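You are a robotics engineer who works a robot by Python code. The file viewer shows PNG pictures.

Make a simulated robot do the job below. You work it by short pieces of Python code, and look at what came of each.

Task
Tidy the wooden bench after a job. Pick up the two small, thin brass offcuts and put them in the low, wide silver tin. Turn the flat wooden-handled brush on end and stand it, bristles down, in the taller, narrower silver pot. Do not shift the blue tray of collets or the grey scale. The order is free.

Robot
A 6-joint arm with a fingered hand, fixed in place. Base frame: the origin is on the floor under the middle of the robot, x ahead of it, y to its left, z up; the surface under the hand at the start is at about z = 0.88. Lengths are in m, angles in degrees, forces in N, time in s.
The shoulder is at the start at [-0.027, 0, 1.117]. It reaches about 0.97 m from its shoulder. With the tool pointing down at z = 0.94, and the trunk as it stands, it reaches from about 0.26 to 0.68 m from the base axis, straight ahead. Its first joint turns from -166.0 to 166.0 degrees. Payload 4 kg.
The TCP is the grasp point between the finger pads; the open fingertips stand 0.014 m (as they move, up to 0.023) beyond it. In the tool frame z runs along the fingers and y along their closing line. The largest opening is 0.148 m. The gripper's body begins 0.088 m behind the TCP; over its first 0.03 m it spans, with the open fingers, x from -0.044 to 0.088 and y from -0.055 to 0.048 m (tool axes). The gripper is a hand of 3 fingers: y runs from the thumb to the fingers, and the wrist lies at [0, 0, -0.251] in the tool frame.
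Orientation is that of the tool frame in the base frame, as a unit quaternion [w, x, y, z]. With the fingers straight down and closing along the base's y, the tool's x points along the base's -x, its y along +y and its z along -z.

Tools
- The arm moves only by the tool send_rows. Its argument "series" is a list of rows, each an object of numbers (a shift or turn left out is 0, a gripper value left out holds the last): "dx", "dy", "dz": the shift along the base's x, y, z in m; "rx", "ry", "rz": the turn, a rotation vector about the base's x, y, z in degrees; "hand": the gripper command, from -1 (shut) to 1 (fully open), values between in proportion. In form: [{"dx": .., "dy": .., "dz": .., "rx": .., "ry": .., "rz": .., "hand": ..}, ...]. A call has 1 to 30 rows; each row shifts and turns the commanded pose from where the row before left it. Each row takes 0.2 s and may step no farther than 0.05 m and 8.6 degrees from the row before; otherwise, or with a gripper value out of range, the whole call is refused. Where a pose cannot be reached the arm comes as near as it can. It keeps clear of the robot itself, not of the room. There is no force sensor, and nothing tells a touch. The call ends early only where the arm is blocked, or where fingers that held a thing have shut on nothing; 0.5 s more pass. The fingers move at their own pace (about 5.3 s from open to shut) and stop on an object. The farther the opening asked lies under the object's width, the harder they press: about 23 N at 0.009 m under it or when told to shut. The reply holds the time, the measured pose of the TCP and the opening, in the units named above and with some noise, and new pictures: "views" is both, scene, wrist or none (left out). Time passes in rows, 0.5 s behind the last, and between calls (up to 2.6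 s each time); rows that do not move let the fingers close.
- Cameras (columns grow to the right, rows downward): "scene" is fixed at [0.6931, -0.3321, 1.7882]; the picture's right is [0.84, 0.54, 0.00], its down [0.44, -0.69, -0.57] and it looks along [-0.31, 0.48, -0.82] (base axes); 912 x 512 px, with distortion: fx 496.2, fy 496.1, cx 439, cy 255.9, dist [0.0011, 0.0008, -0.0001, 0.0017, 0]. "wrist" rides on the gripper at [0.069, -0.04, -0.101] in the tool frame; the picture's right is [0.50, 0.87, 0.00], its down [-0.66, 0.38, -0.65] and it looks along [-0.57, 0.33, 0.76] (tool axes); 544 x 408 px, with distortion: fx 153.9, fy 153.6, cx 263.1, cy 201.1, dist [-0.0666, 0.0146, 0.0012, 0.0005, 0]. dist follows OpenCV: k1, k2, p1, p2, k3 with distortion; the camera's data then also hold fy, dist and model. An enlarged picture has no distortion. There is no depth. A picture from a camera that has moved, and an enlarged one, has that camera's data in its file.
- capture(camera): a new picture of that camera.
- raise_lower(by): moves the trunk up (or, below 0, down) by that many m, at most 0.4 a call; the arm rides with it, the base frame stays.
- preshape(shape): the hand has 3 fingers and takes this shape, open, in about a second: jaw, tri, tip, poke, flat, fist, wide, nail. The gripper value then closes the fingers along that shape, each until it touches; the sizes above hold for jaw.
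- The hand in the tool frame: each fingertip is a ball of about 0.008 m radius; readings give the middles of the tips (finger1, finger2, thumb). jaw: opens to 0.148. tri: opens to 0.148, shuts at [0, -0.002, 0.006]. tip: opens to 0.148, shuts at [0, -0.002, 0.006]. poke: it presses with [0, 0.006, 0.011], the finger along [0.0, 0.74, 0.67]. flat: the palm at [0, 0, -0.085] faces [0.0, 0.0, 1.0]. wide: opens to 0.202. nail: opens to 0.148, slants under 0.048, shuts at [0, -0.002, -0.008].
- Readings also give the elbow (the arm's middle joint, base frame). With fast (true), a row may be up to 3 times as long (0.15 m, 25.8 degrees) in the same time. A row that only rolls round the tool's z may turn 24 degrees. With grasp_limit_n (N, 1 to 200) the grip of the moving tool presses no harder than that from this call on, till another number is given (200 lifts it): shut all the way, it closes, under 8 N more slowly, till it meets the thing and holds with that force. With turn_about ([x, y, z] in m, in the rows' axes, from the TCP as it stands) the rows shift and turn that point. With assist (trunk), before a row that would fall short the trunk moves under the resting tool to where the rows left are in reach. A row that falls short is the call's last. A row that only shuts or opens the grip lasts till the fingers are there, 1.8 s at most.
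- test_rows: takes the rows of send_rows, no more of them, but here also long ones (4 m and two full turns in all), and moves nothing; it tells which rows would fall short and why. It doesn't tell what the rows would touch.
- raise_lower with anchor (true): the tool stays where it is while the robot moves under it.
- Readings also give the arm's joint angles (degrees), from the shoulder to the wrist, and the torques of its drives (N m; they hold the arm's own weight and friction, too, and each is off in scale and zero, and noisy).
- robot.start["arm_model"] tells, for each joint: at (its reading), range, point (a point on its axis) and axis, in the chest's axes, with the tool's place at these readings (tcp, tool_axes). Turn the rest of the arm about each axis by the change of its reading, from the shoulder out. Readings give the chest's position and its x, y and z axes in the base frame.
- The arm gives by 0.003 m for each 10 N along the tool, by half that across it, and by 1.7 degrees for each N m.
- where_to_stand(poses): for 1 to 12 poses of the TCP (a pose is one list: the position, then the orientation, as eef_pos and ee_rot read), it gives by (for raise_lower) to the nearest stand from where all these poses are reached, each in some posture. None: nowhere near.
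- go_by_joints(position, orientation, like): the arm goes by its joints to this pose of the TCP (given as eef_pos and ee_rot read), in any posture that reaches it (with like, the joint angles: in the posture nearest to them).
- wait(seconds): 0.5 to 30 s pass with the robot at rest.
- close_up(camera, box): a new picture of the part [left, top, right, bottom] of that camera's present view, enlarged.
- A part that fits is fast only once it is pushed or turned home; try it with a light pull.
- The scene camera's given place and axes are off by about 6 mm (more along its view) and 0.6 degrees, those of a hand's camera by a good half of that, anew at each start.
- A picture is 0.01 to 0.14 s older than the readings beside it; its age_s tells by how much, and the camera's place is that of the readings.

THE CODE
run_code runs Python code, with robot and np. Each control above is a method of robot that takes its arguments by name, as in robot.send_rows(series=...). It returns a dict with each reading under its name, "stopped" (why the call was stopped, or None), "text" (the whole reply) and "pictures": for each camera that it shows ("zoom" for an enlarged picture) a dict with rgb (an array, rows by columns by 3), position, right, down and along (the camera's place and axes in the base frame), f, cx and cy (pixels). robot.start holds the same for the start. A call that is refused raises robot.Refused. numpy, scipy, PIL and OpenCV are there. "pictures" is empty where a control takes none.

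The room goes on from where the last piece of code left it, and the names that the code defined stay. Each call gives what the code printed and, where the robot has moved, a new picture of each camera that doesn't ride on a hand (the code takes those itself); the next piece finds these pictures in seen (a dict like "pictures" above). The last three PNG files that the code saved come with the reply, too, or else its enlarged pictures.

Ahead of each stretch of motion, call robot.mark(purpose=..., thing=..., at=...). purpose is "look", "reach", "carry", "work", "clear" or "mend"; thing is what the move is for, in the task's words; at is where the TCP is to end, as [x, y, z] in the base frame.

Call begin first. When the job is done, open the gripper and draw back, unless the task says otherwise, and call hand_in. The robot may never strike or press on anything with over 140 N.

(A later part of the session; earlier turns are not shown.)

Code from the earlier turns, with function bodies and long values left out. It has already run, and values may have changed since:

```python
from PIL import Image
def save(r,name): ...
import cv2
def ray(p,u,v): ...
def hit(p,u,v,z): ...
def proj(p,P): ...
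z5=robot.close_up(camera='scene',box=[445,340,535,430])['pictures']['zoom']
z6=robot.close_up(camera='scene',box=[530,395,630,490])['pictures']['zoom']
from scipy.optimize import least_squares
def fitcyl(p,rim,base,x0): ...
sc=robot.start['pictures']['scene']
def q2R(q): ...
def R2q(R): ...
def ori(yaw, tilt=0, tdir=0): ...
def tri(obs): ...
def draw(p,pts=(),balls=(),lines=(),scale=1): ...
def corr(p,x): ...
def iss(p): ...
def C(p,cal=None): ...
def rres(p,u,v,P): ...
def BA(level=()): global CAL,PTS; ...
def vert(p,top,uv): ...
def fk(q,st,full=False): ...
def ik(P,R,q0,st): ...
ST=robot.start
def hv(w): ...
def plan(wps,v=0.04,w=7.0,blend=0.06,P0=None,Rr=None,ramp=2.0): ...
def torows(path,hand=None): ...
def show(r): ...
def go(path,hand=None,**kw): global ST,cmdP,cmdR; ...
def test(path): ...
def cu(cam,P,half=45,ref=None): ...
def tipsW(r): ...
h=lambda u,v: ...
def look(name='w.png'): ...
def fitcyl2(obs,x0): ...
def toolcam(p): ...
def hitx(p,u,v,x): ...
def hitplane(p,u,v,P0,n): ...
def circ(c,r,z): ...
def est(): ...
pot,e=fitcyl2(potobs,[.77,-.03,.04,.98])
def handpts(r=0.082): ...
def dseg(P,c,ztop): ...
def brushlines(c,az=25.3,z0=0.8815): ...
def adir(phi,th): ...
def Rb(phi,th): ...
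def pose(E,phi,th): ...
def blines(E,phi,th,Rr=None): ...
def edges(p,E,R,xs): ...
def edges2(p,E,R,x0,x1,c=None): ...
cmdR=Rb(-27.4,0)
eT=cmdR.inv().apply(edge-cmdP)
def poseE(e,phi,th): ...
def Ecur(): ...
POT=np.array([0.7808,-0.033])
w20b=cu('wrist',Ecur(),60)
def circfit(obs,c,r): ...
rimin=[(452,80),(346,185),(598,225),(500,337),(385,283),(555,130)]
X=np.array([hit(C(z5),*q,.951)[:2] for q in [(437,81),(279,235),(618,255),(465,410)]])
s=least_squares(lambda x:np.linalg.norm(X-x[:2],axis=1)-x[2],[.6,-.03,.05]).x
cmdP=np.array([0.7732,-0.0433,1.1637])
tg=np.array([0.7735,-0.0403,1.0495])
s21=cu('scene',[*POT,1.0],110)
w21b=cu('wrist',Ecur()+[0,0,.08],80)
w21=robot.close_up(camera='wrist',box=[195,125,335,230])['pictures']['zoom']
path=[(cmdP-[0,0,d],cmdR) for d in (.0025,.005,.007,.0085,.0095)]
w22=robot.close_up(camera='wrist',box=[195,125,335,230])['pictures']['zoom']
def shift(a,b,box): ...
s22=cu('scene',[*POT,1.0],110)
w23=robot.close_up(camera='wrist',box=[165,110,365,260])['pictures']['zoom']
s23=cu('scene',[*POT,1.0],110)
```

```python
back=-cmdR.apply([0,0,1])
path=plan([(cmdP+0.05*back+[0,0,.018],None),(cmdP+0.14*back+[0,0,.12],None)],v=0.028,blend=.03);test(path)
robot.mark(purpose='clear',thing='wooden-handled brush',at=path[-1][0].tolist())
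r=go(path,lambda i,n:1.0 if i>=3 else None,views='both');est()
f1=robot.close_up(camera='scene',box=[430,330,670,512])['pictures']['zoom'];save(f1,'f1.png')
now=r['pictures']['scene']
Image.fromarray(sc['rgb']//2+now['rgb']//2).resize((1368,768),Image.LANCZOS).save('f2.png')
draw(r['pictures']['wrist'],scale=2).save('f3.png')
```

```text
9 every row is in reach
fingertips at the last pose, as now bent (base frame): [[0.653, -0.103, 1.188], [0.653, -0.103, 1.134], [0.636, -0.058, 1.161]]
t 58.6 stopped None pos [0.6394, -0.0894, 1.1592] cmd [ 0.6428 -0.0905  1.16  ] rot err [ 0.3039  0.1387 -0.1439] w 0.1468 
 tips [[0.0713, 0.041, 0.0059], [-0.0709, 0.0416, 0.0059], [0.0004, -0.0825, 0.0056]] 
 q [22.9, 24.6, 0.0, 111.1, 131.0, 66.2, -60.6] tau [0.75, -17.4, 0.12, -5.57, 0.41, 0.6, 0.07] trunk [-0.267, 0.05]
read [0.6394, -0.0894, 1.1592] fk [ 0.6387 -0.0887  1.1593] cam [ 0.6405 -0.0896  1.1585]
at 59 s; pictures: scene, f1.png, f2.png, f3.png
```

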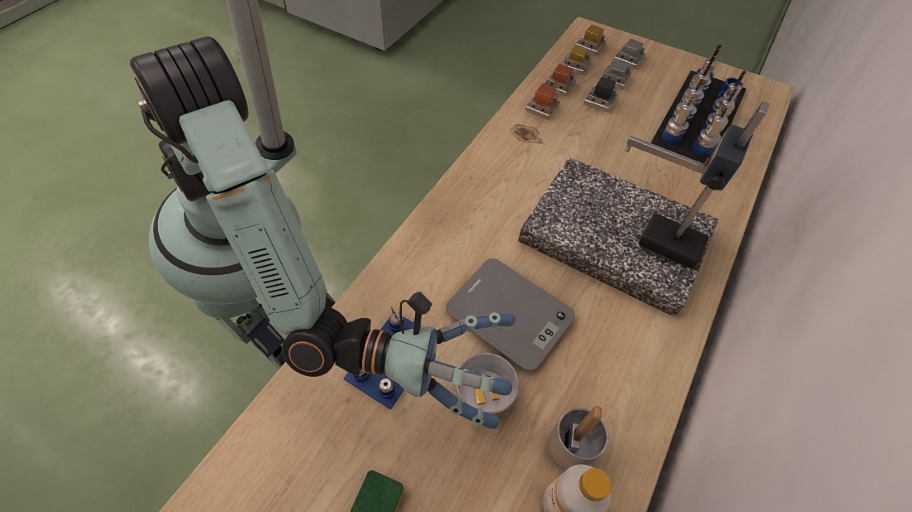

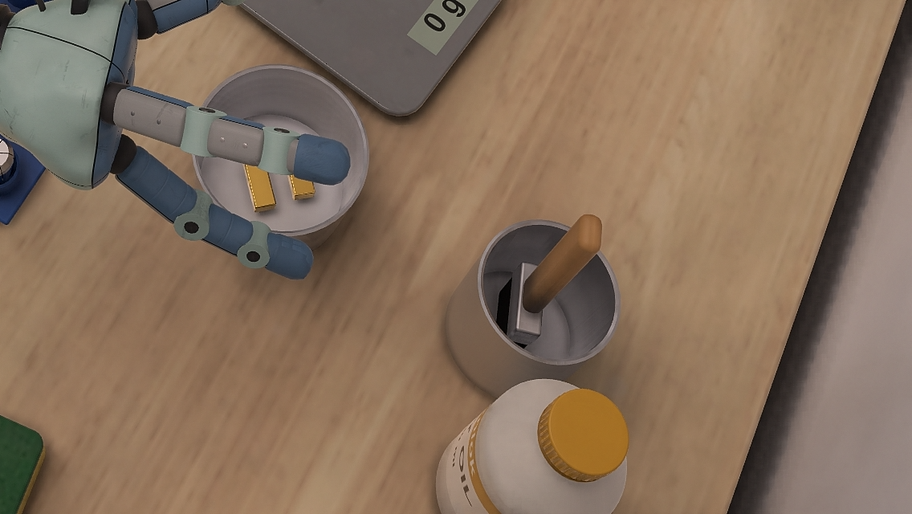

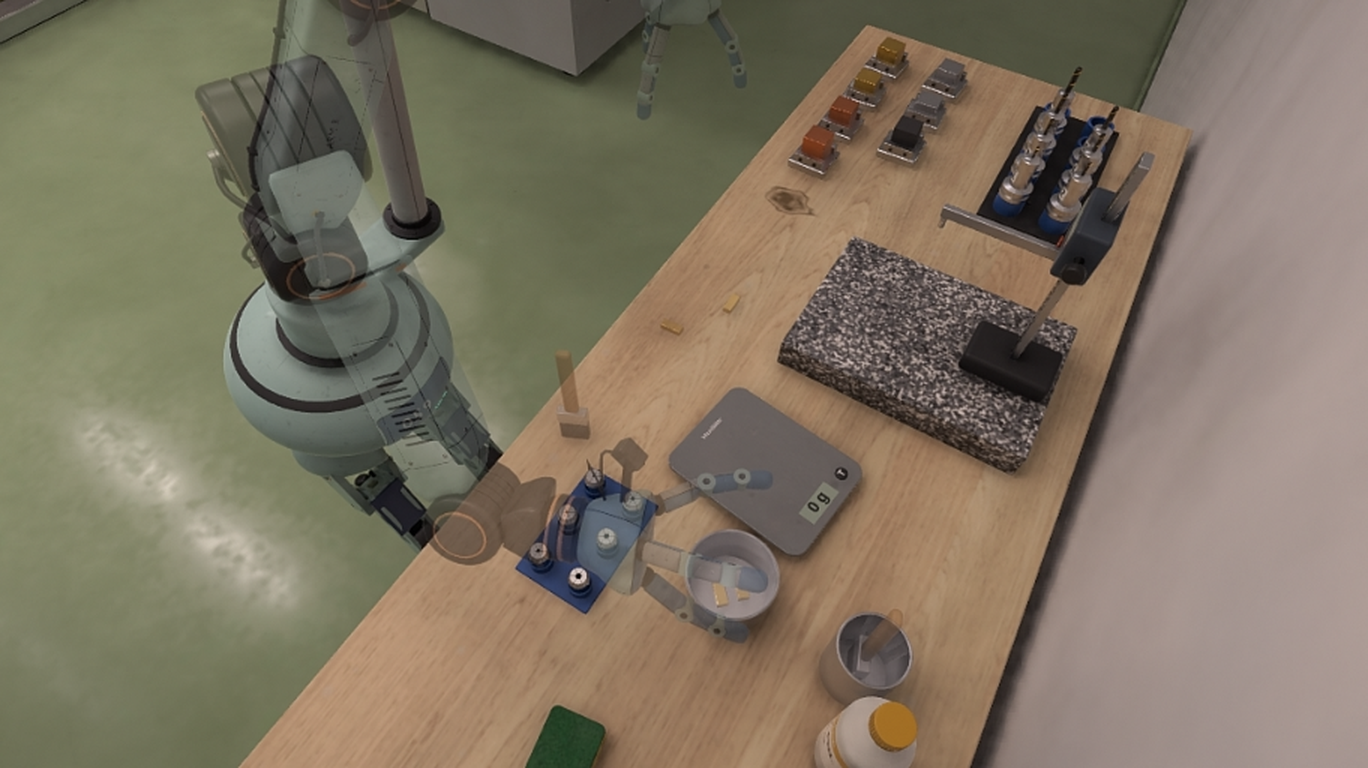

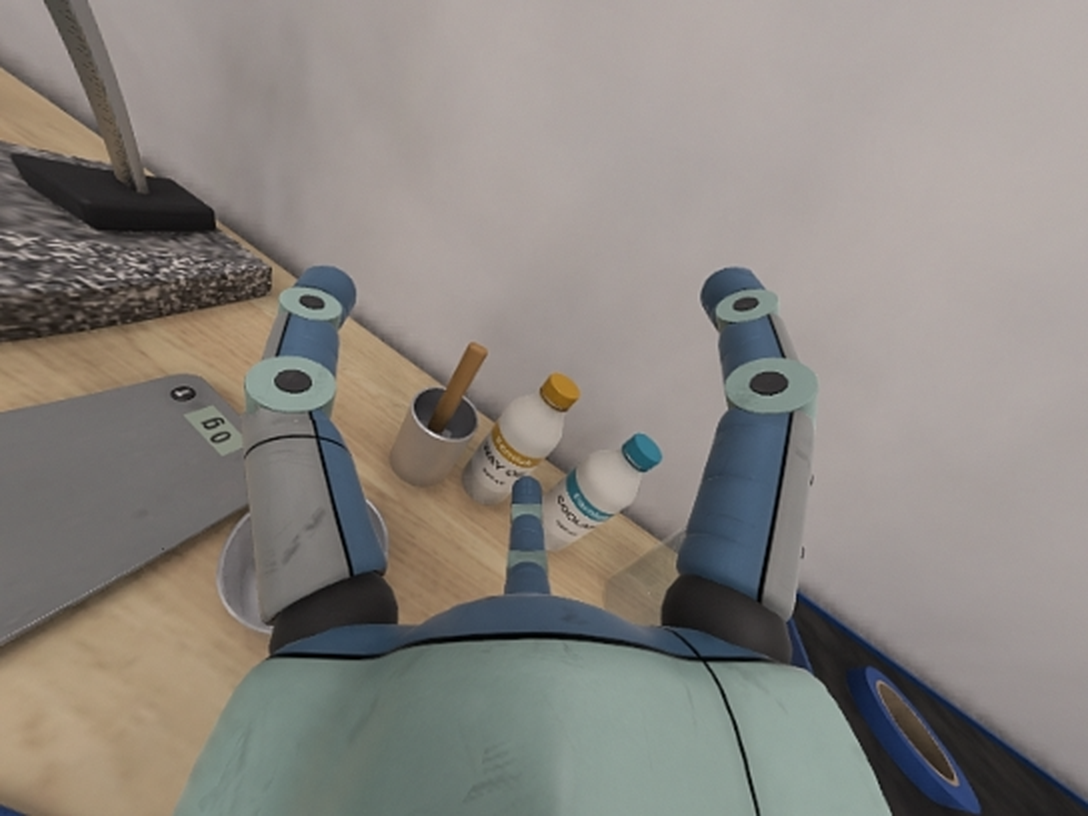

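Request:
hand_in()

```text
Handed in.
```

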